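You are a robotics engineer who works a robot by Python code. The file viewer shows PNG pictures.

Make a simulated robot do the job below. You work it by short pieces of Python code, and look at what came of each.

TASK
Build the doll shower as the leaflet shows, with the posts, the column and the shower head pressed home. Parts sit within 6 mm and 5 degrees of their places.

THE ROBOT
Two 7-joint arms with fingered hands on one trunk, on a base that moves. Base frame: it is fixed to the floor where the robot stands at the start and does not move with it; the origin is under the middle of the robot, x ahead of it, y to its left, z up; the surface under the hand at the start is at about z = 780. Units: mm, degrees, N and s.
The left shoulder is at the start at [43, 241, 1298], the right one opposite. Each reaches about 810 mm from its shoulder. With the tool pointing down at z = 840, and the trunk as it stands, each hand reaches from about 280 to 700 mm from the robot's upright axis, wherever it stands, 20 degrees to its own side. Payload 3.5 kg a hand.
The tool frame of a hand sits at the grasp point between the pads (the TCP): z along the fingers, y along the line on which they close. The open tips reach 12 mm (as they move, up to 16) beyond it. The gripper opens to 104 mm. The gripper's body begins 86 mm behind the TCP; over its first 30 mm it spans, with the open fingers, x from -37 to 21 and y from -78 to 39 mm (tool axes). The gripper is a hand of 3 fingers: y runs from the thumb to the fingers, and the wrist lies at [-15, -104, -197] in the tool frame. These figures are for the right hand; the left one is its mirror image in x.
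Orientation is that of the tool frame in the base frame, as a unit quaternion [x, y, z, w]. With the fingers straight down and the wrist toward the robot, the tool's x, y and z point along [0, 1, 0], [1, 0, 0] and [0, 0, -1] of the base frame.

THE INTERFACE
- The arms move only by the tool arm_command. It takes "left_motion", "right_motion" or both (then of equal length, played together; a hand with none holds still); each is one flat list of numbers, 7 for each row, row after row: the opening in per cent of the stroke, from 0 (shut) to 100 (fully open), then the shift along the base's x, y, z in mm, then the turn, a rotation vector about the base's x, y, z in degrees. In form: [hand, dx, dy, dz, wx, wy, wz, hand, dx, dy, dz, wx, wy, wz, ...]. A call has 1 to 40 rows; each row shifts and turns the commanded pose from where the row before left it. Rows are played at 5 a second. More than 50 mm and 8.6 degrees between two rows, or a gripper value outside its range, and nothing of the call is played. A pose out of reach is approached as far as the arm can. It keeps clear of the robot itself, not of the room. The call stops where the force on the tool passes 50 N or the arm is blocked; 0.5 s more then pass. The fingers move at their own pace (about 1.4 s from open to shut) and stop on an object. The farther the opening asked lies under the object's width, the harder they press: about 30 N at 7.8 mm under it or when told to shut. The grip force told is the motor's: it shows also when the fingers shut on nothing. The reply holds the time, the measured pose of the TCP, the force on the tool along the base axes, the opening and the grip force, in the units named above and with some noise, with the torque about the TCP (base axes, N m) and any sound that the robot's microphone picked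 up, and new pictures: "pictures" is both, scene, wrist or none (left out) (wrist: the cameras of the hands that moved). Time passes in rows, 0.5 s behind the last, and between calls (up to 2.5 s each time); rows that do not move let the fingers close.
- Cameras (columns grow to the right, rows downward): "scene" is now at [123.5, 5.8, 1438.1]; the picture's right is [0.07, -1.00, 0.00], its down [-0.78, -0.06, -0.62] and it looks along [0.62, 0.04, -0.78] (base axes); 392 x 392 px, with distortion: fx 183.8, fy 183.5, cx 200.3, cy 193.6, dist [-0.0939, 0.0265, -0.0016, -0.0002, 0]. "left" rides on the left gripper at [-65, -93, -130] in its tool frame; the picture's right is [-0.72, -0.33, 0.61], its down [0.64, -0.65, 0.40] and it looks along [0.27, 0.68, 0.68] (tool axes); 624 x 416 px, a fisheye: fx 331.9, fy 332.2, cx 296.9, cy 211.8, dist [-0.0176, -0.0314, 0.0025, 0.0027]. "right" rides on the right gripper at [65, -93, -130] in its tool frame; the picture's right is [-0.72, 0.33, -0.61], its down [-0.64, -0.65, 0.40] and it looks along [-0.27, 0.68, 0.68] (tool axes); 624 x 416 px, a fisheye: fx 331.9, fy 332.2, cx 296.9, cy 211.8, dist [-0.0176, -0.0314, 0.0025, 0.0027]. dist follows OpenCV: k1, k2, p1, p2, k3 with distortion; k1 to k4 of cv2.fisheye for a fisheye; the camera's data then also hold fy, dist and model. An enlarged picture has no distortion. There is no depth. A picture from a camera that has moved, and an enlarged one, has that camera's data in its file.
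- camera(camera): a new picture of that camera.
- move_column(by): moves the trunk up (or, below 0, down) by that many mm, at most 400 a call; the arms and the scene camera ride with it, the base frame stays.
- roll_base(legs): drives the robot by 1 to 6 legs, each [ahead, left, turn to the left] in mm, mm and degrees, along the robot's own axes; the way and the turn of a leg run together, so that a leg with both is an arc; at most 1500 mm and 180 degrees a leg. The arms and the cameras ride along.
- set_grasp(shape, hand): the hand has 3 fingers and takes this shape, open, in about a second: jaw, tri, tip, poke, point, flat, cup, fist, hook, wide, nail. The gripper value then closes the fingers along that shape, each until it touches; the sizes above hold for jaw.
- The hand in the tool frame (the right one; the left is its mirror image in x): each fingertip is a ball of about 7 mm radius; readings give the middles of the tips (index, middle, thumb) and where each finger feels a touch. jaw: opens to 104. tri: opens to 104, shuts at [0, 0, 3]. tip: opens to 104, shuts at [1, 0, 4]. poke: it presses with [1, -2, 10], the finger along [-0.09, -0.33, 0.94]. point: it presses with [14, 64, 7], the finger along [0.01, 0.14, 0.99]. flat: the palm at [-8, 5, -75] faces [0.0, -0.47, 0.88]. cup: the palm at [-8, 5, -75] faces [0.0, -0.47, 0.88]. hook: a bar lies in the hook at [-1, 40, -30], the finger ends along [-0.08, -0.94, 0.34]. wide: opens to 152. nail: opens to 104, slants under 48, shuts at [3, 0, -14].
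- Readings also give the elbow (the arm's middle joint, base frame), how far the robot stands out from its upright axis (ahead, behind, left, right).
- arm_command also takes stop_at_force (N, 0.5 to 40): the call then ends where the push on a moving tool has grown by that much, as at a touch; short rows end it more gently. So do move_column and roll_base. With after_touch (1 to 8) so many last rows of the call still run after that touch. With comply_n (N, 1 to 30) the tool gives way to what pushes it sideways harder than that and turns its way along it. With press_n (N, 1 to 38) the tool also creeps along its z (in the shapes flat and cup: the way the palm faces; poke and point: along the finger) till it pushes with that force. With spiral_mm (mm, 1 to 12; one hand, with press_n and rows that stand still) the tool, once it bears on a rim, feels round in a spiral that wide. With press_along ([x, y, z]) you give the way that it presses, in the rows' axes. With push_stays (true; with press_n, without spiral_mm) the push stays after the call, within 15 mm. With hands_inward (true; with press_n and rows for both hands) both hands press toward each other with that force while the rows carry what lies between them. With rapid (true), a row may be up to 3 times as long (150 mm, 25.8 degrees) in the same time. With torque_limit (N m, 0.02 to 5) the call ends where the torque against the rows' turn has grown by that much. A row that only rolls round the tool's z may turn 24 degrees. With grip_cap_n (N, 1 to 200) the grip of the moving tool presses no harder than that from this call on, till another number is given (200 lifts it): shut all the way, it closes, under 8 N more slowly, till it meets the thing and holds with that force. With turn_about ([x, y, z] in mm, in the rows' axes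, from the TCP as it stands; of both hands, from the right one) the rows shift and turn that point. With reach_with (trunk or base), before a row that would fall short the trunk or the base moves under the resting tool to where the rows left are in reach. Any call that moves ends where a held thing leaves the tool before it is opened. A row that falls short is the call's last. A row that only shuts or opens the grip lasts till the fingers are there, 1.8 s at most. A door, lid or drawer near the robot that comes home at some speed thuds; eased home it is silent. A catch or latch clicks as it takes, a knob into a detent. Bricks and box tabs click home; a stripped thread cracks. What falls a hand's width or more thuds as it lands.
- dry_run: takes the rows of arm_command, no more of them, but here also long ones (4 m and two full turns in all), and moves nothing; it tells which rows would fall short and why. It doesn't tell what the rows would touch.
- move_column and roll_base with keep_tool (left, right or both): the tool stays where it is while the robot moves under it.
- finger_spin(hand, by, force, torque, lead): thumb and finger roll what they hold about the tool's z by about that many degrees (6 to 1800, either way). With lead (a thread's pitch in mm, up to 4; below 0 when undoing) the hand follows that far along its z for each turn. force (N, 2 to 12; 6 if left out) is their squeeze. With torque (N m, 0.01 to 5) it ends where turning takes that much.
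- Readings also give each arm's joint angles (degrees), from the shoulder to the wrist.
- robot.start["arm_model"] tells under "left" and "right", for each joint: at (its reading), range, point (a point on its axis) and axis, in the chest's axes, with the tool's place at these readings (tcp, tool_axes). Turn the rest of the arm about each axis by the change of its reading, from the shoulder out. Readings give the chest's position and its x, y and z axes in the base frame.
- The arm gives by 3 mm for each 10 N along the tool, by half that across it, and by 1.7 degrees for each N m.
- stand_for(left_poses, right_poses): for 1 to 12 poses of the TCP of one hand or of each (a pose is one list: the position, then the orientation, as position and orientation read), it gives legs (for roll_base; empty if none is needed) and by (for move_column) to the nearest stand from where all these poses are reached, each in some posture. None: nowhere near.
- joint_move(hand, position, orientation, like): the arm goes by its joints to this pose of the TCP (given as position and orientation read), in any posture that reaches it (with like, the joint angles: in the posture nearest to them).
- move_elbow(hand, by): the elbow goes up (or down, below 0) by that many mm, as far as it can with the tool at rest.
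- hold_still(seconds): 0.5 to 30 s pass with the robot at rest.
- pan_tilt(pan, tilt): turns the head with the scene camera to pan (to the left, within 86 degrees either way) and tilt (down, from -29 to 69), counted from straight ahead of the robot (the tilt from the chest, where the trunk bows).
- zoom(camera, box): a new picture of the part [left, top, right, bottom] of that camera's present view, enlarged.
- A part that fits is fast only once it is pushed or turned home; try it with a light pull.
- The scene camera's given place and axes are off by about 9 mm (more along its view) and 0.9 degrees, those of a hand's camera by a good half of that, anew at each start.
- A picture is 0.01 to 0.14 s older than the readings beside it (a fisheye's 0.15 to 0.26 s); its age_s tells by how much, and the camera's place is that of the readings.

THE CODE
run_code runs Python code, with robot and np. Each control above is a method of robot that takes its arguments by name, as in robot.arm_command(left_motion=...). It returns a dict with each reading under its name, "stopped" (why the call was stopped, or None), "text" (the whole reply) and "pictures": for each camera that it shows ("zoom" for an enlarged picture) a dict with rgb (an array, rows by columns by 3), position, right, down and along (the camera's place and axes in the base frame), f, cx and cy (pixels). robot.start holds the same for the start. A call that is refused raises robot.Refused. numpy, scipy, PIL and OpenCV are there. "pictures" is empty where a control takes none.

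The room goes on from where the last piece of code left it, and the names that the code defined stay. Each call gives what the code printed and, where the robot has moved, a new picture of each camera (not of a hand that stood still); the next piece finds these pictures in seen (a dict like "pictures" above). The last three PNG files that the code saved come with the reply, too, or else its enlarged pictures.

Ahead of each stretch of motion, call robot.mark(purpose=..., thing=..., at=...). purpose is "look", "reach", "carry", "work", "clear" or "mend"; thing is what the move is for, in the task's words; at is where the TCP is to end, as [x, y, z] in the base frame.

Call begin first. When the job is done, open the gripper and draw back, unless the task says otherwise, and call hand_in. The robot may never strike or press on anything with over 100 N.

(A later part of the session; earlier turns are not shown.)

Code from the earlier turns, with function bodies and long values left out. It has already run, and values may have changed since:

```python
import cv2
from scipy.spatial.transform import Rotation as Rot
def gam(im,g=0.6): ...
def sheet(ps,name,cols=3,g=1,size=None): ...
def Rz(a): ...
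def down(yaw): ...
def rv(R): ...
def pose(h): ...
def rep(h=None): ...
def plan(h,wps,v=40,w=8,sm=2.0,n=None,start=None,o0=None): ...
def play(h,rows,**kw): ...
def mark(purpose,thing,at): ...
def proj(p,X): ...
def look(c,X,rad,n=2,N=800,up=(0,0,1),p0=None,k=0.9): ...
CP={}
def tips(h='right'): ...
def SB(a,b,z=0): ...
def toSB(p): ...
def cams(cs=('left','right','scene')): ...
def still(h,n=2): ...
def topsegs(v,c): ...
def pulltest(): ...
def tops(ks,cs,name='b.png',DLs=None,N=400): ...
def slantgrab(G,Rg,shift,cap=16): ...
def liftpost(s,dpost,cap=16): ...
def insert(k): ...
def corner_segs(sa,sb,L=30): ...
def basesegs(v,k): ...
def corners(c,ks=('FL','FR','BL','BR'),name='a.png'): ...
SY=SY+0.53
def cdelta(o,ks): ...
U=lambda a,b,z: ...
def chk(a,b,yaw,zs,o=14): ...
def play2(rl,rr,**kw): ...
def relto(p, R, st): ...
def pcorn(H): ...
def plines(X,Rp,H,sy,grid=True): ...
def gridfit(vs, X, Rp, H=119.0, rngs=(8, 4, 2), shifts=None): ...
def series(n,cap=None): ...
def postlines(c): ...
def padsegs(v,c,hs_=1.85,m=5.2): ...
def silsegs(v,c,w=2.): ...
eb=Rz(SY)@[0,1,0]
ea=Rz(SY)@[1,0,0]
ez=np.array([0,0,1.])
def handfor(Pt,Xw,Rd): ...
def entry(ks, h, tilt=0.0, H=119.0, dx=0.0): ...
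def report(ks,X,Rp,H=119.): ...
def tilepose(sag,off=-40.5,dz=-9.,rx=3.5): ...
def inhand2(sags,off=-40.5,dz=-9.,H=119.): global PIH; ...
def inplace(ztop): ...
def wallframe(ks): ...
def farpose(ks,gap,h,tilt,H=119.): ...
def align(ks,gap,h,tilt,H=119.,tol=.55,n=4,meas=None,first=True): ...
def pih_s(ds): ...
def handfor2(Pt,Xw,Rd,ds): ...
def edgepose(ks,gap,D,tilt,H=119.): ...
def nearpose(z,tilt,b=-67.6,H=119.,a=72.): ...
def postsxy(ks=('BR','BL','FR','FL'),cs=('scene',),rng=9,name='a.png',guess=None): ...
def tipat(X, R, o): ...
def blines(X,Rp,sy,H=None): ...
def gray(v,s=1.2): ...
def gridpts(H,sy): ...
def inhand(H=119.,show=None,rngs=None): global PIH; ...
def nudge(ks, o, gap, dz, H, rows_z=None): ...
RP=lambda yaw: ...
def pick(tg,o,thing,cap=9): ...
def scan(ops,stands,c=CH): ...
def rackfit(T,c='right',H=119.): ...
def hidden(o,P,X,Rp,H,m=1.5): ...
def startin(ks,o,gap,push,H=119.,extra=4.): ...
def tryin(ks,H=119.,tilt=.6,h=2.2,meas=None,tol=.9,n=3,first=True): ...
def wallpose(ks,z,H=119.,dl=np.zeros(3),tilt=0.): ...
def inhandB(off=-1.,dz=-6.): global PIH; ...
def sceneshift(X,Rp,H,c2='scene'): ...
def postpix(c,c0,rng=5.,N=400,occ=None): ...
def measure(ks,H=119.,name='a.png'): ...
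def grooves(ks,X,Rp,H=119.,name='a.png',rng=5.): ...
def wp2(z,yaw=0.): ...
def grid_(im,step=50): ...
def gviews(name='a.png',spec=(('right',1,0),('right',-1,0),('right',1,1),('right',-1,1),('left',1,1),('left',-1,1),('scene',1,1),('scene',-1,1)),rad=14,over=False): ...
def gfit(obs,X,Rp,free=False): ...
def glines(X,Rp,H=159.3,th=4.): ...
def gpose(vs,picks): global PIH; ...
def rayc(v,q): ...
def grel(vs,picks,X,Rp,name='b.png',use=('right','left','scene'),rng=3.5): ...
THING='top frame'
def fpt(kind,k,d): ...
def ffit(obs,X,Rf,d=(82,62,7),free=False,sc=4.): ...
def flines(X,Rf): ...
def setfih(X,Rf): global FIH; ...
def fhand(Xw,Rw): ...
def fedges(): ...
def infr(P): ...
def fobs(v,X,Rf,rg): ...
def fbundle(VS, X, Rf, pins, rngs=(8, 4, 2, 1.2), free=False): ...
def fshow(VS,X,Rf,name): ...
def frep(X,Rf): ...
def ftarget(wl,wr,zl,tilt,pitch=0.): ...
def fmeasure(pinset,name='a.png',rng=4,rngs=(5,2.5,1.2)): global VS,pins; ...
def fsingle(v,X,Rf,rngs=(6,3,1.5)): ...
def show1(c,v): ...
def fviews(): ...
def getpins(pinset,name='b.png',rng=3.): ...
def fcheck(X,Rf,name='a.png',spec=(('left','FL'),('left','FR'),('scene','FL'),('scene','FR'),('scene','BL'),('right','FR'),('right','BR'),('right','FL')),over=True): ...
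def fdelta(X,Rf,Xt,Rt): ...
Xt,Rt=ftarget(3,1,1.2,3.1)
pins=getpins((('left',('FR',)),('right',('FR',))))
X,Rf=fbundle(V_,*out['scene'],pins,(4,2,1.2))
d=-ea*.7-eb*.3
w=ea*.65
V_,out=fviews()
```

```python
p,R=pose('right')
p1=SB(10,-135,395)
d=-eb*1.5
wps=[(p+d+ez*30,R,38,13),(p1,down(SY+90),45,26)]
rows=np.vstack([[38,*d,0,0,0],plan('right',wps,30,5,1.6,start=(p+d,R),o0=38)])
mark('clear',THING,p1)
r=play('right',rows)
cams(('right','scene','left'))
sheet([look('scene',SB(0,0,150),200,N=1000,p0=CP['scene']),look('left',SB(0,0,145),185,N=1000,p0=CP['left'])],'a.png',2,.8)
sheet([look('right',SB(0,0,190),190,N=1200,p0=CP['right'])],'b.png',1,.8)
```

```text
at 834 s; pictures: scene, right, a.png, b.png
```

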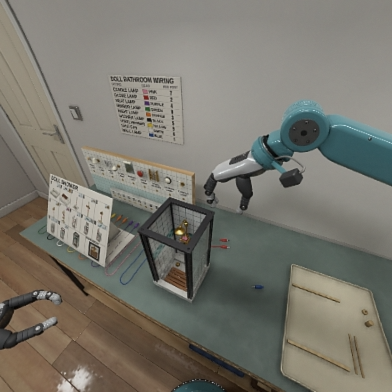

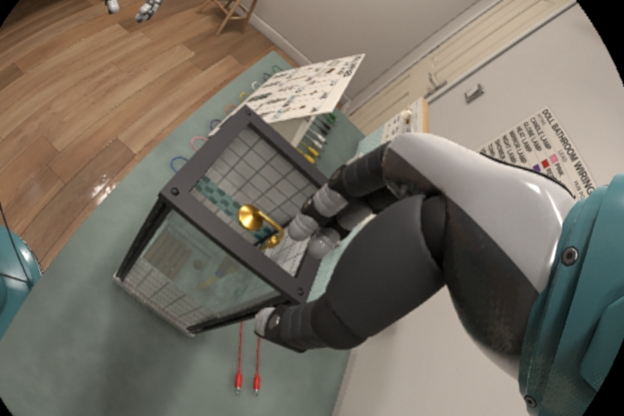

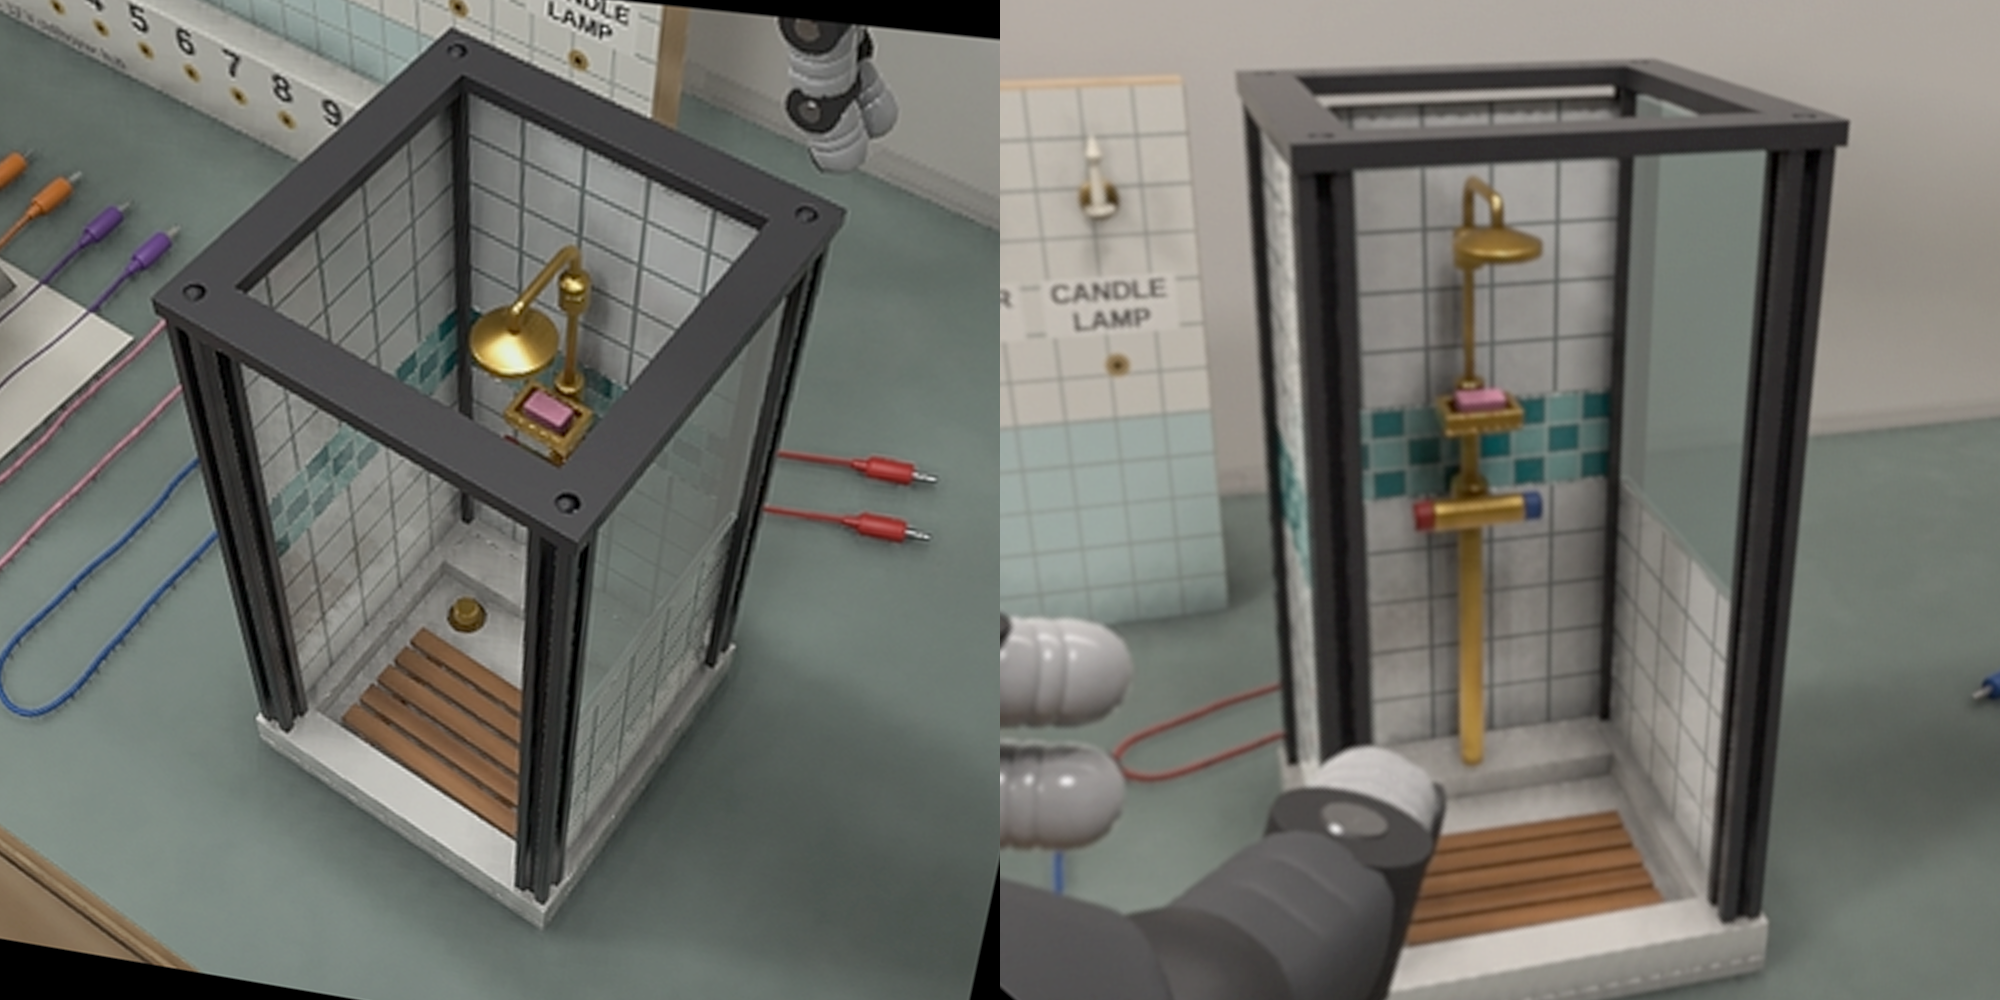

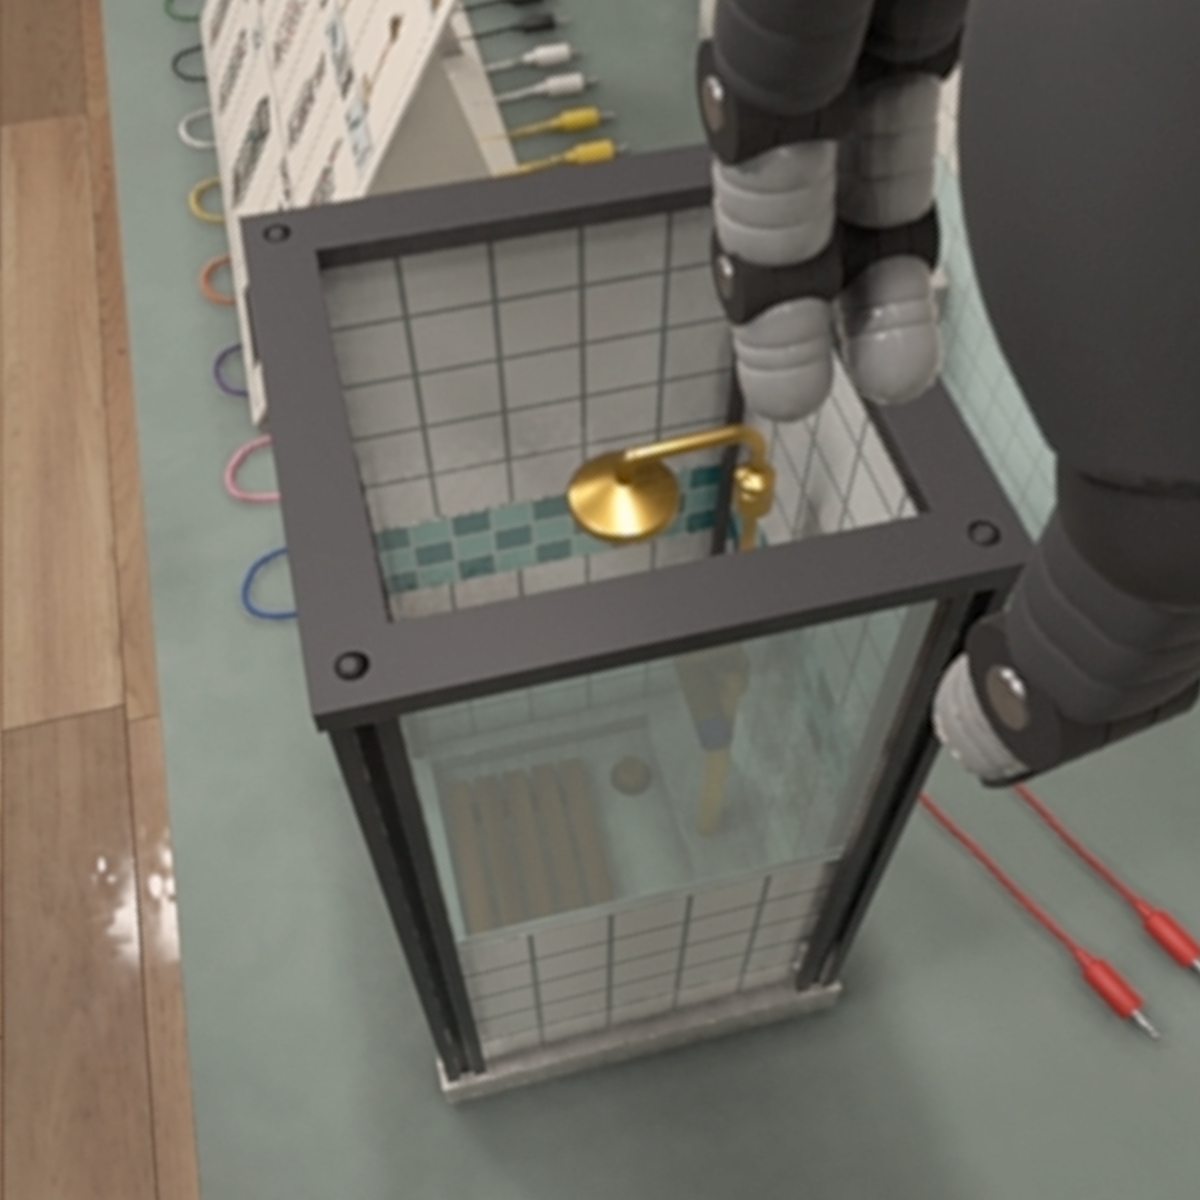

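```python
Xf,Rf=SB(0,0,291),Rz(SY)
for c,cen in (('scene',Xf),('right',Xf-eb*10)):
    v=look(c,cen,130,N=1000,p0=CP[c]);X_,R_,n,m=fsingle(v,Xf,Rf,(5,3,1.5));print(c,np.round(toSB(X_),1),np.round(np.degrees(Rot.from_matrix(Rz(-SY)@R_).as_rotvec()),2),n,m)
def topview(c,cen,rad,z,N=640):
    v=look(c,SB(cen[0],cen[1],z),rad*1.5,N=900,p0=CP[c]);g=np.linspace(rad,-rad,N);A_,B_=np.meshgrid(g,g,indexing='ij')
    P=SB(cen[0],cen[1],z)+A_.reshape(-1,1)*ea+B_.reshape(-1,1)*eb;q=proj(v,P).astype(np.float32)
    im=gam(cv2.remap(v['rgb'],q[:,0].reshape(N,N),q[:,1].reshape(N,N),cv2.INTER_CUBIC),.7).copy()
    for t in np.arange(-100,101,10):
        i=int(round((rad-(t-cen[0]))/(2*rad)*(N-1)));j=int(round((rad-(t-cen[1]))/(2*rad)*(N-1)))
        if 0<=i<N: im[i,::6]=(255,0,0) if t else (0,255,255)
        if 0<=j<N: im[::6,j]=(255,0,0) if t else (0,255,255)
    return im
sheet([topview('scene',(30,0),40,262),topview('scene',(35,0),30,178),topview('right',(30,0),40,262),topview('scene',(0,0),85,0),topview('scene',(-10,0),65,-6),topview('right',(-10,0),65,-6)],'a.png',3)
sheet([look('left',SB(35,0,z),42,N=640,p0=CP['left']) for z in (245,172,125)]+[look('scene',SB(35,0,z),42,N=640,p0=CP['scene']) for z in (245,172)]+[look('right',SB(35,0,140),55,N=640,p0=CP['right'])],'b.png',3,.7)
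```

```text
scene [ -0.3  -3.  293.3] [0.1  0.05 0.22] 170 0.17
right [ -1.2  -4.4 295.7] [-0.04  0.01  0.24] 126 0.17
at 834 s; pictures: a.png, b.png
```

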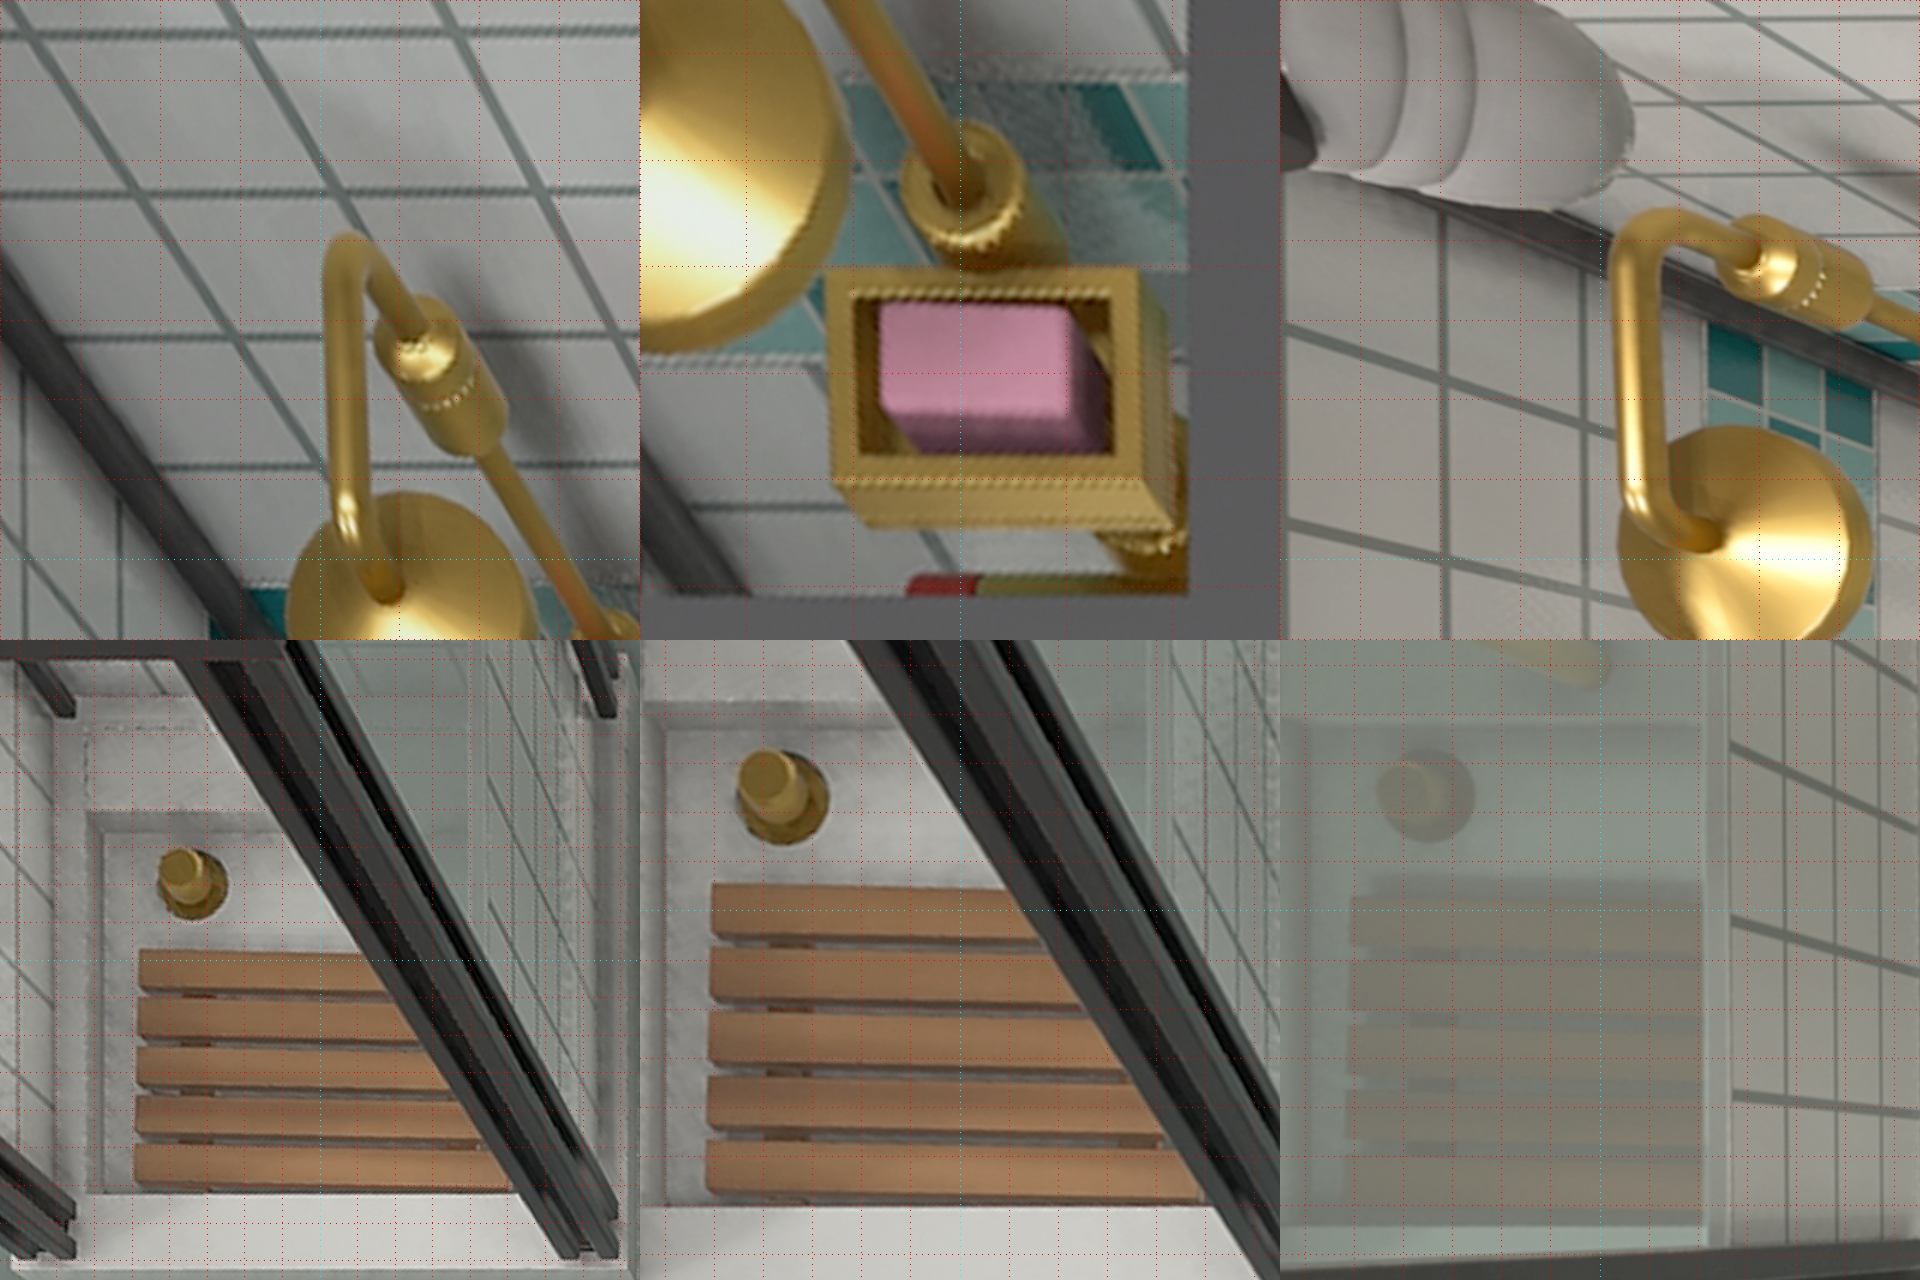

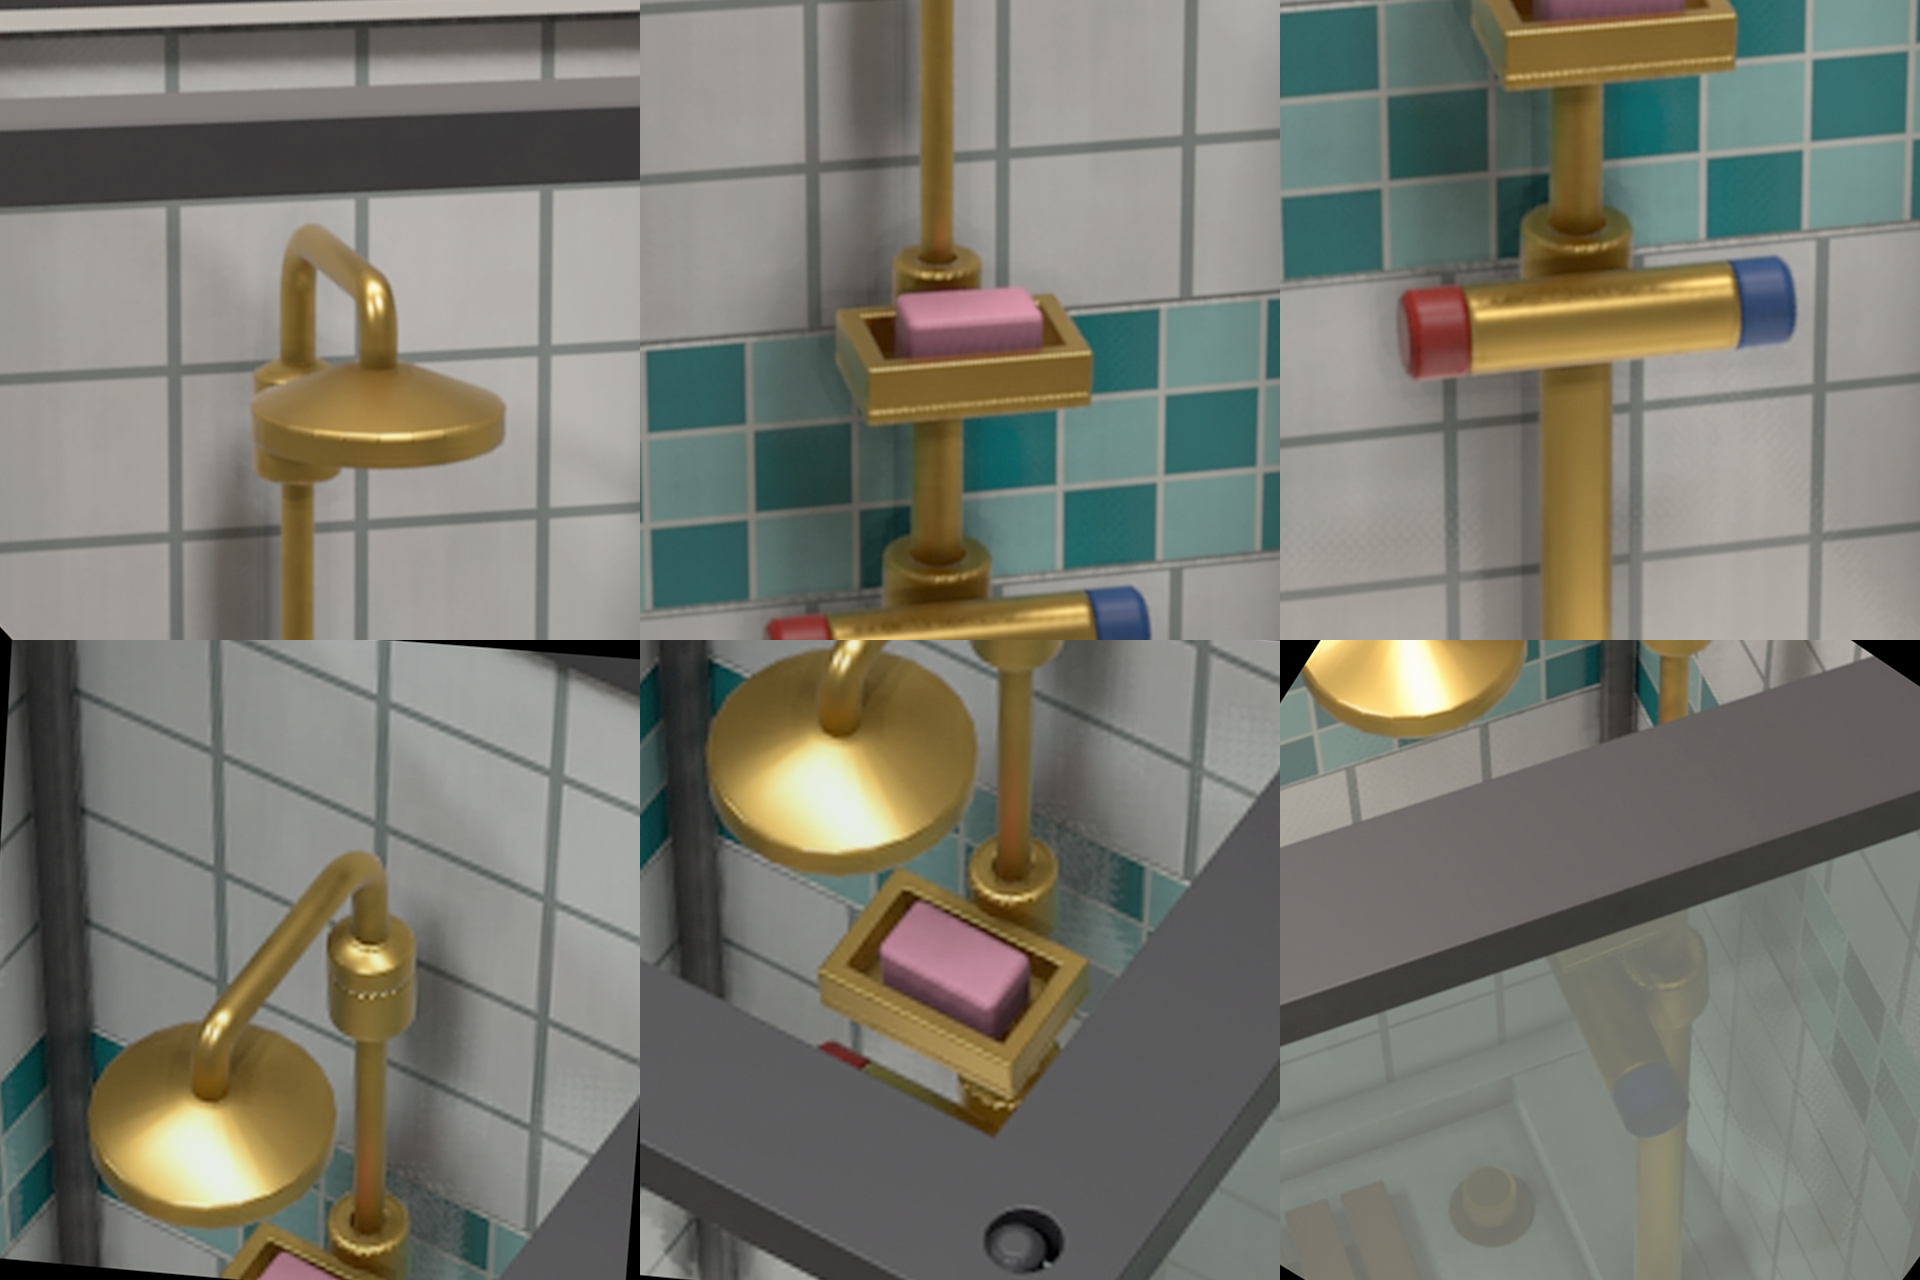

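```python
ims=[look('left',SB(-72,-72,4),22,N=480,p0=CP['left']),look('left',SB(72,-72,4),22,N=480,p0=CP['left']),look('left',SB(50,0,4),22,N=480,p0=CP['left']),look('left',SB(72,72,4),22,N=480,p0=CP['left']),
look('scene',SB(-72,-72,4),22,N=480,p0=CP['scene']),look('scene',SB(-72,72,4),22,N=480,p0=CP['scene']),look('right',SB(72,-72,4),22,N=480,p0=CP['right']),look('right',SB(-72,-72,4),22,N=480,p0=CP['right'])]
sheet(ims,'a.png',4,.7)
ims=[look('left',SB(72,-72,120),30,N=480,p0=CP['left']),look('left',SB(72,-72,270),30,N=480,p0=CP['left']),look('left',SB(0,72,270),40,N=480,p0=CP['left']),look('left',SB(0,72,140),40,N=480,p0=CP['left']),
look('right',SB(-72,-72,262),30,N=480,p0=CP['right']),look('right',SB(72,-72,262),30,N=480,p0=CP['right']),look('right',SB(0,-72,120),85,N=480,p0=CP['right']),look('scene',SB(72,72,140),50,N=480,p0=CP['scene'])]
sheet(ims,'b.png',4,.7)
rep();print([np.round(toSB(t)) for t in tips('right')],[np.round(toSB(t)) for t in tips('left')])
```

```text
left [ 224.7  519.3 1060.2] z [ 0.78 -0.57 -0.26] y [ 0.59  0.8  -0.  ] w 28.7 gf 0.1 F [0.3, -0.1, 0.6] M [0.03, -0.02, 0.02] q [-65.7, 43.5, 30.5, 125.1, -18.2, 25.4, 140.5] el [-208.0, 425.7, 1228.5]
right [ 576.1  294.2 1198.9] z [ 0.   -0.01 -1.  ] y [-0.09  1.   -0.01] w 44.9 gf 0.0 F [0.1, 0.2, 0.0] M [-0.01, 0.01, -0.02] q [93.4, 37.0, -77.0, 104.6, 91.2, -66.2, 4.0] el [615.5, -78.4, 1335.8]
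base [157.5, 110.4, 31.2] chest [171.9, 118.7, 1325.1] stopped None
left_fingertips: [[-6.3, 21.9, 4.5], [11.3, 22.1, 4.2], [-0.2, -24.3, 2.5]]
right_fingertips: [[6.2, 30.2, 4.4], [-11.5, 29.3, 4.2], [-0.1, -31.1, 3.0]]
right joints allow a turn about the tool's z of: [190.0, -140.0]
[array([   3., -106.,  391.]), array([  21., -107.,  391.]), array([   9., -168.,  393.])] [array([-300.,  134.,  262.]), array([-303.,  137.,  245.]), array([-334.,  102.,  256.])]
at 834 s; pictures: a.png, b.png
```

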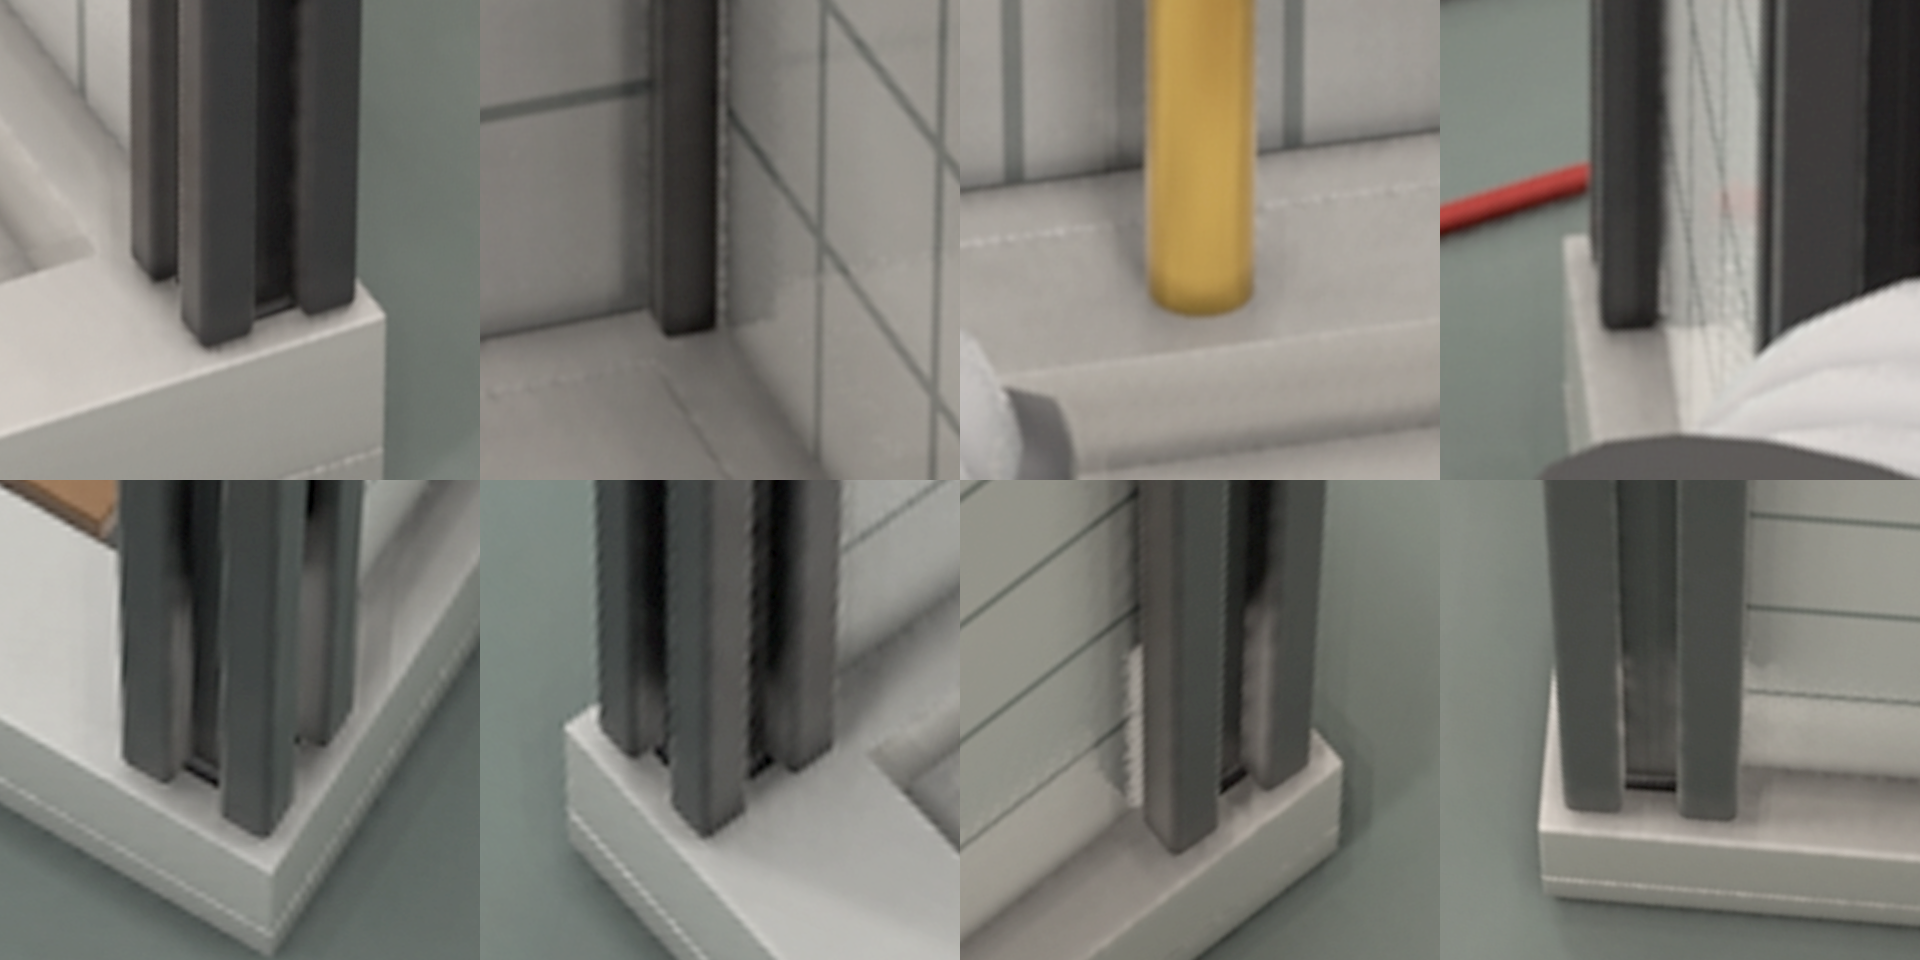

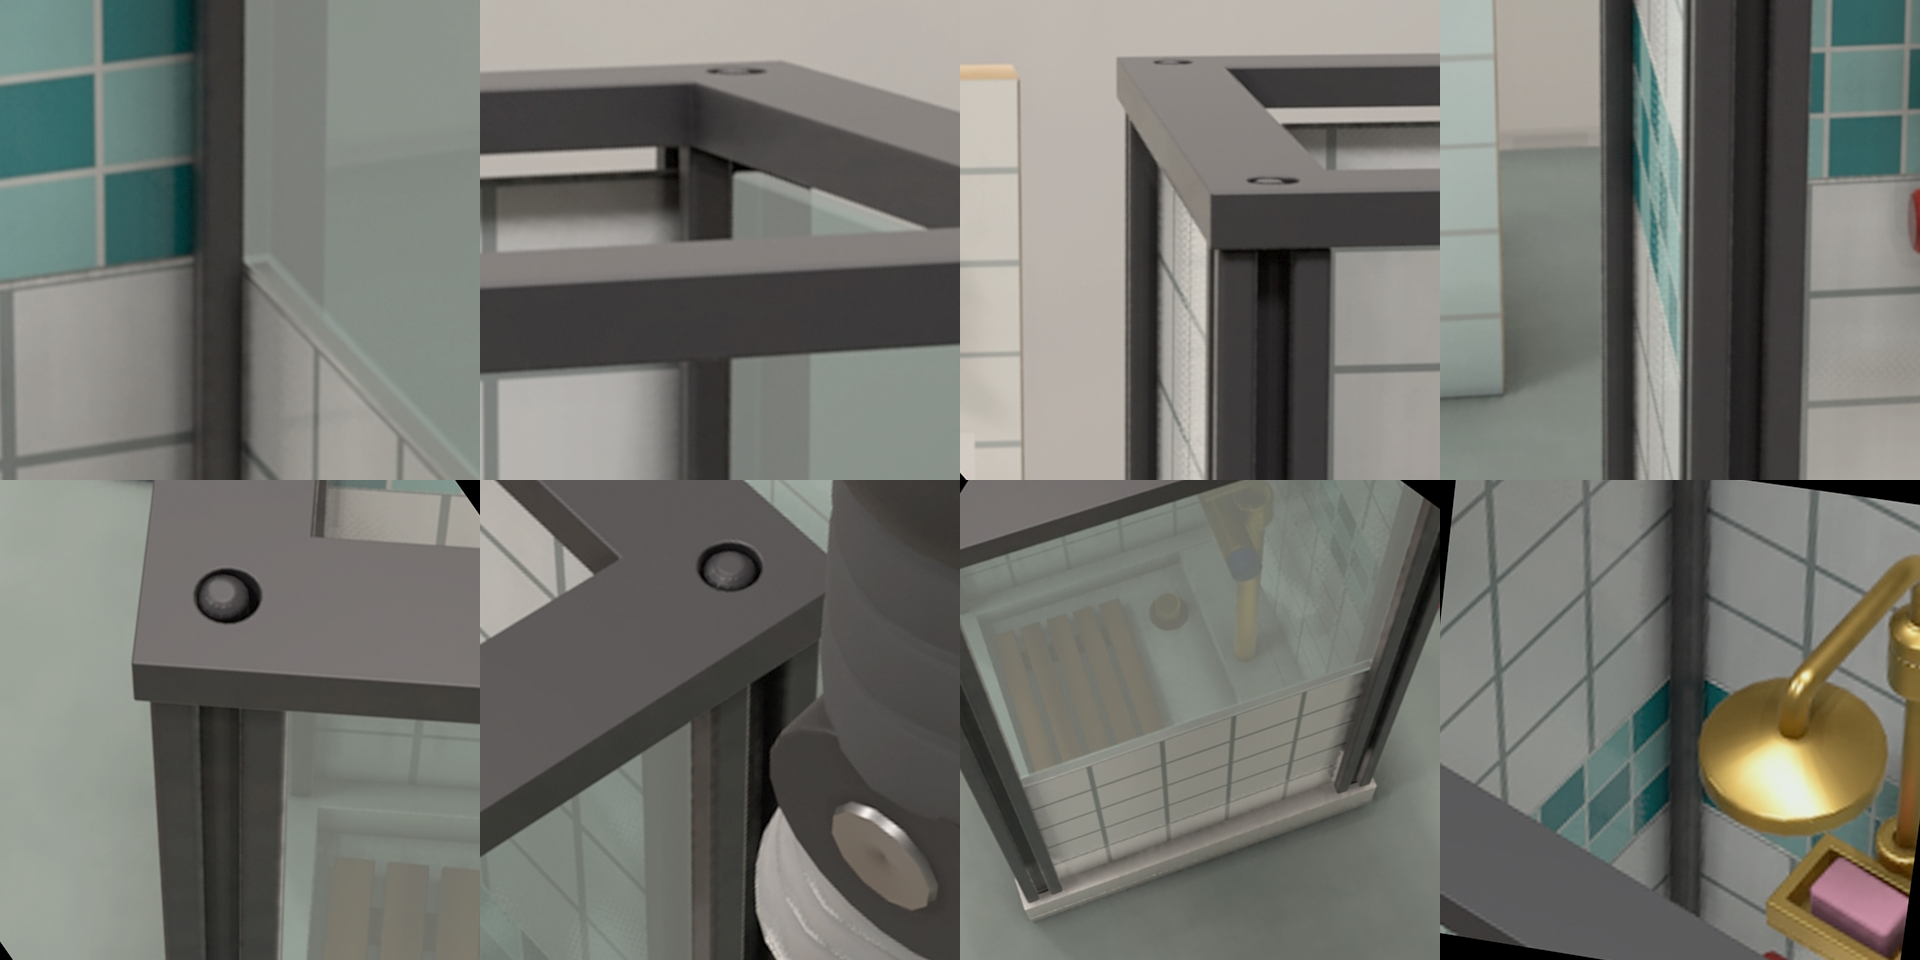

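Request:
hand_in()

```text
Handed in.
```

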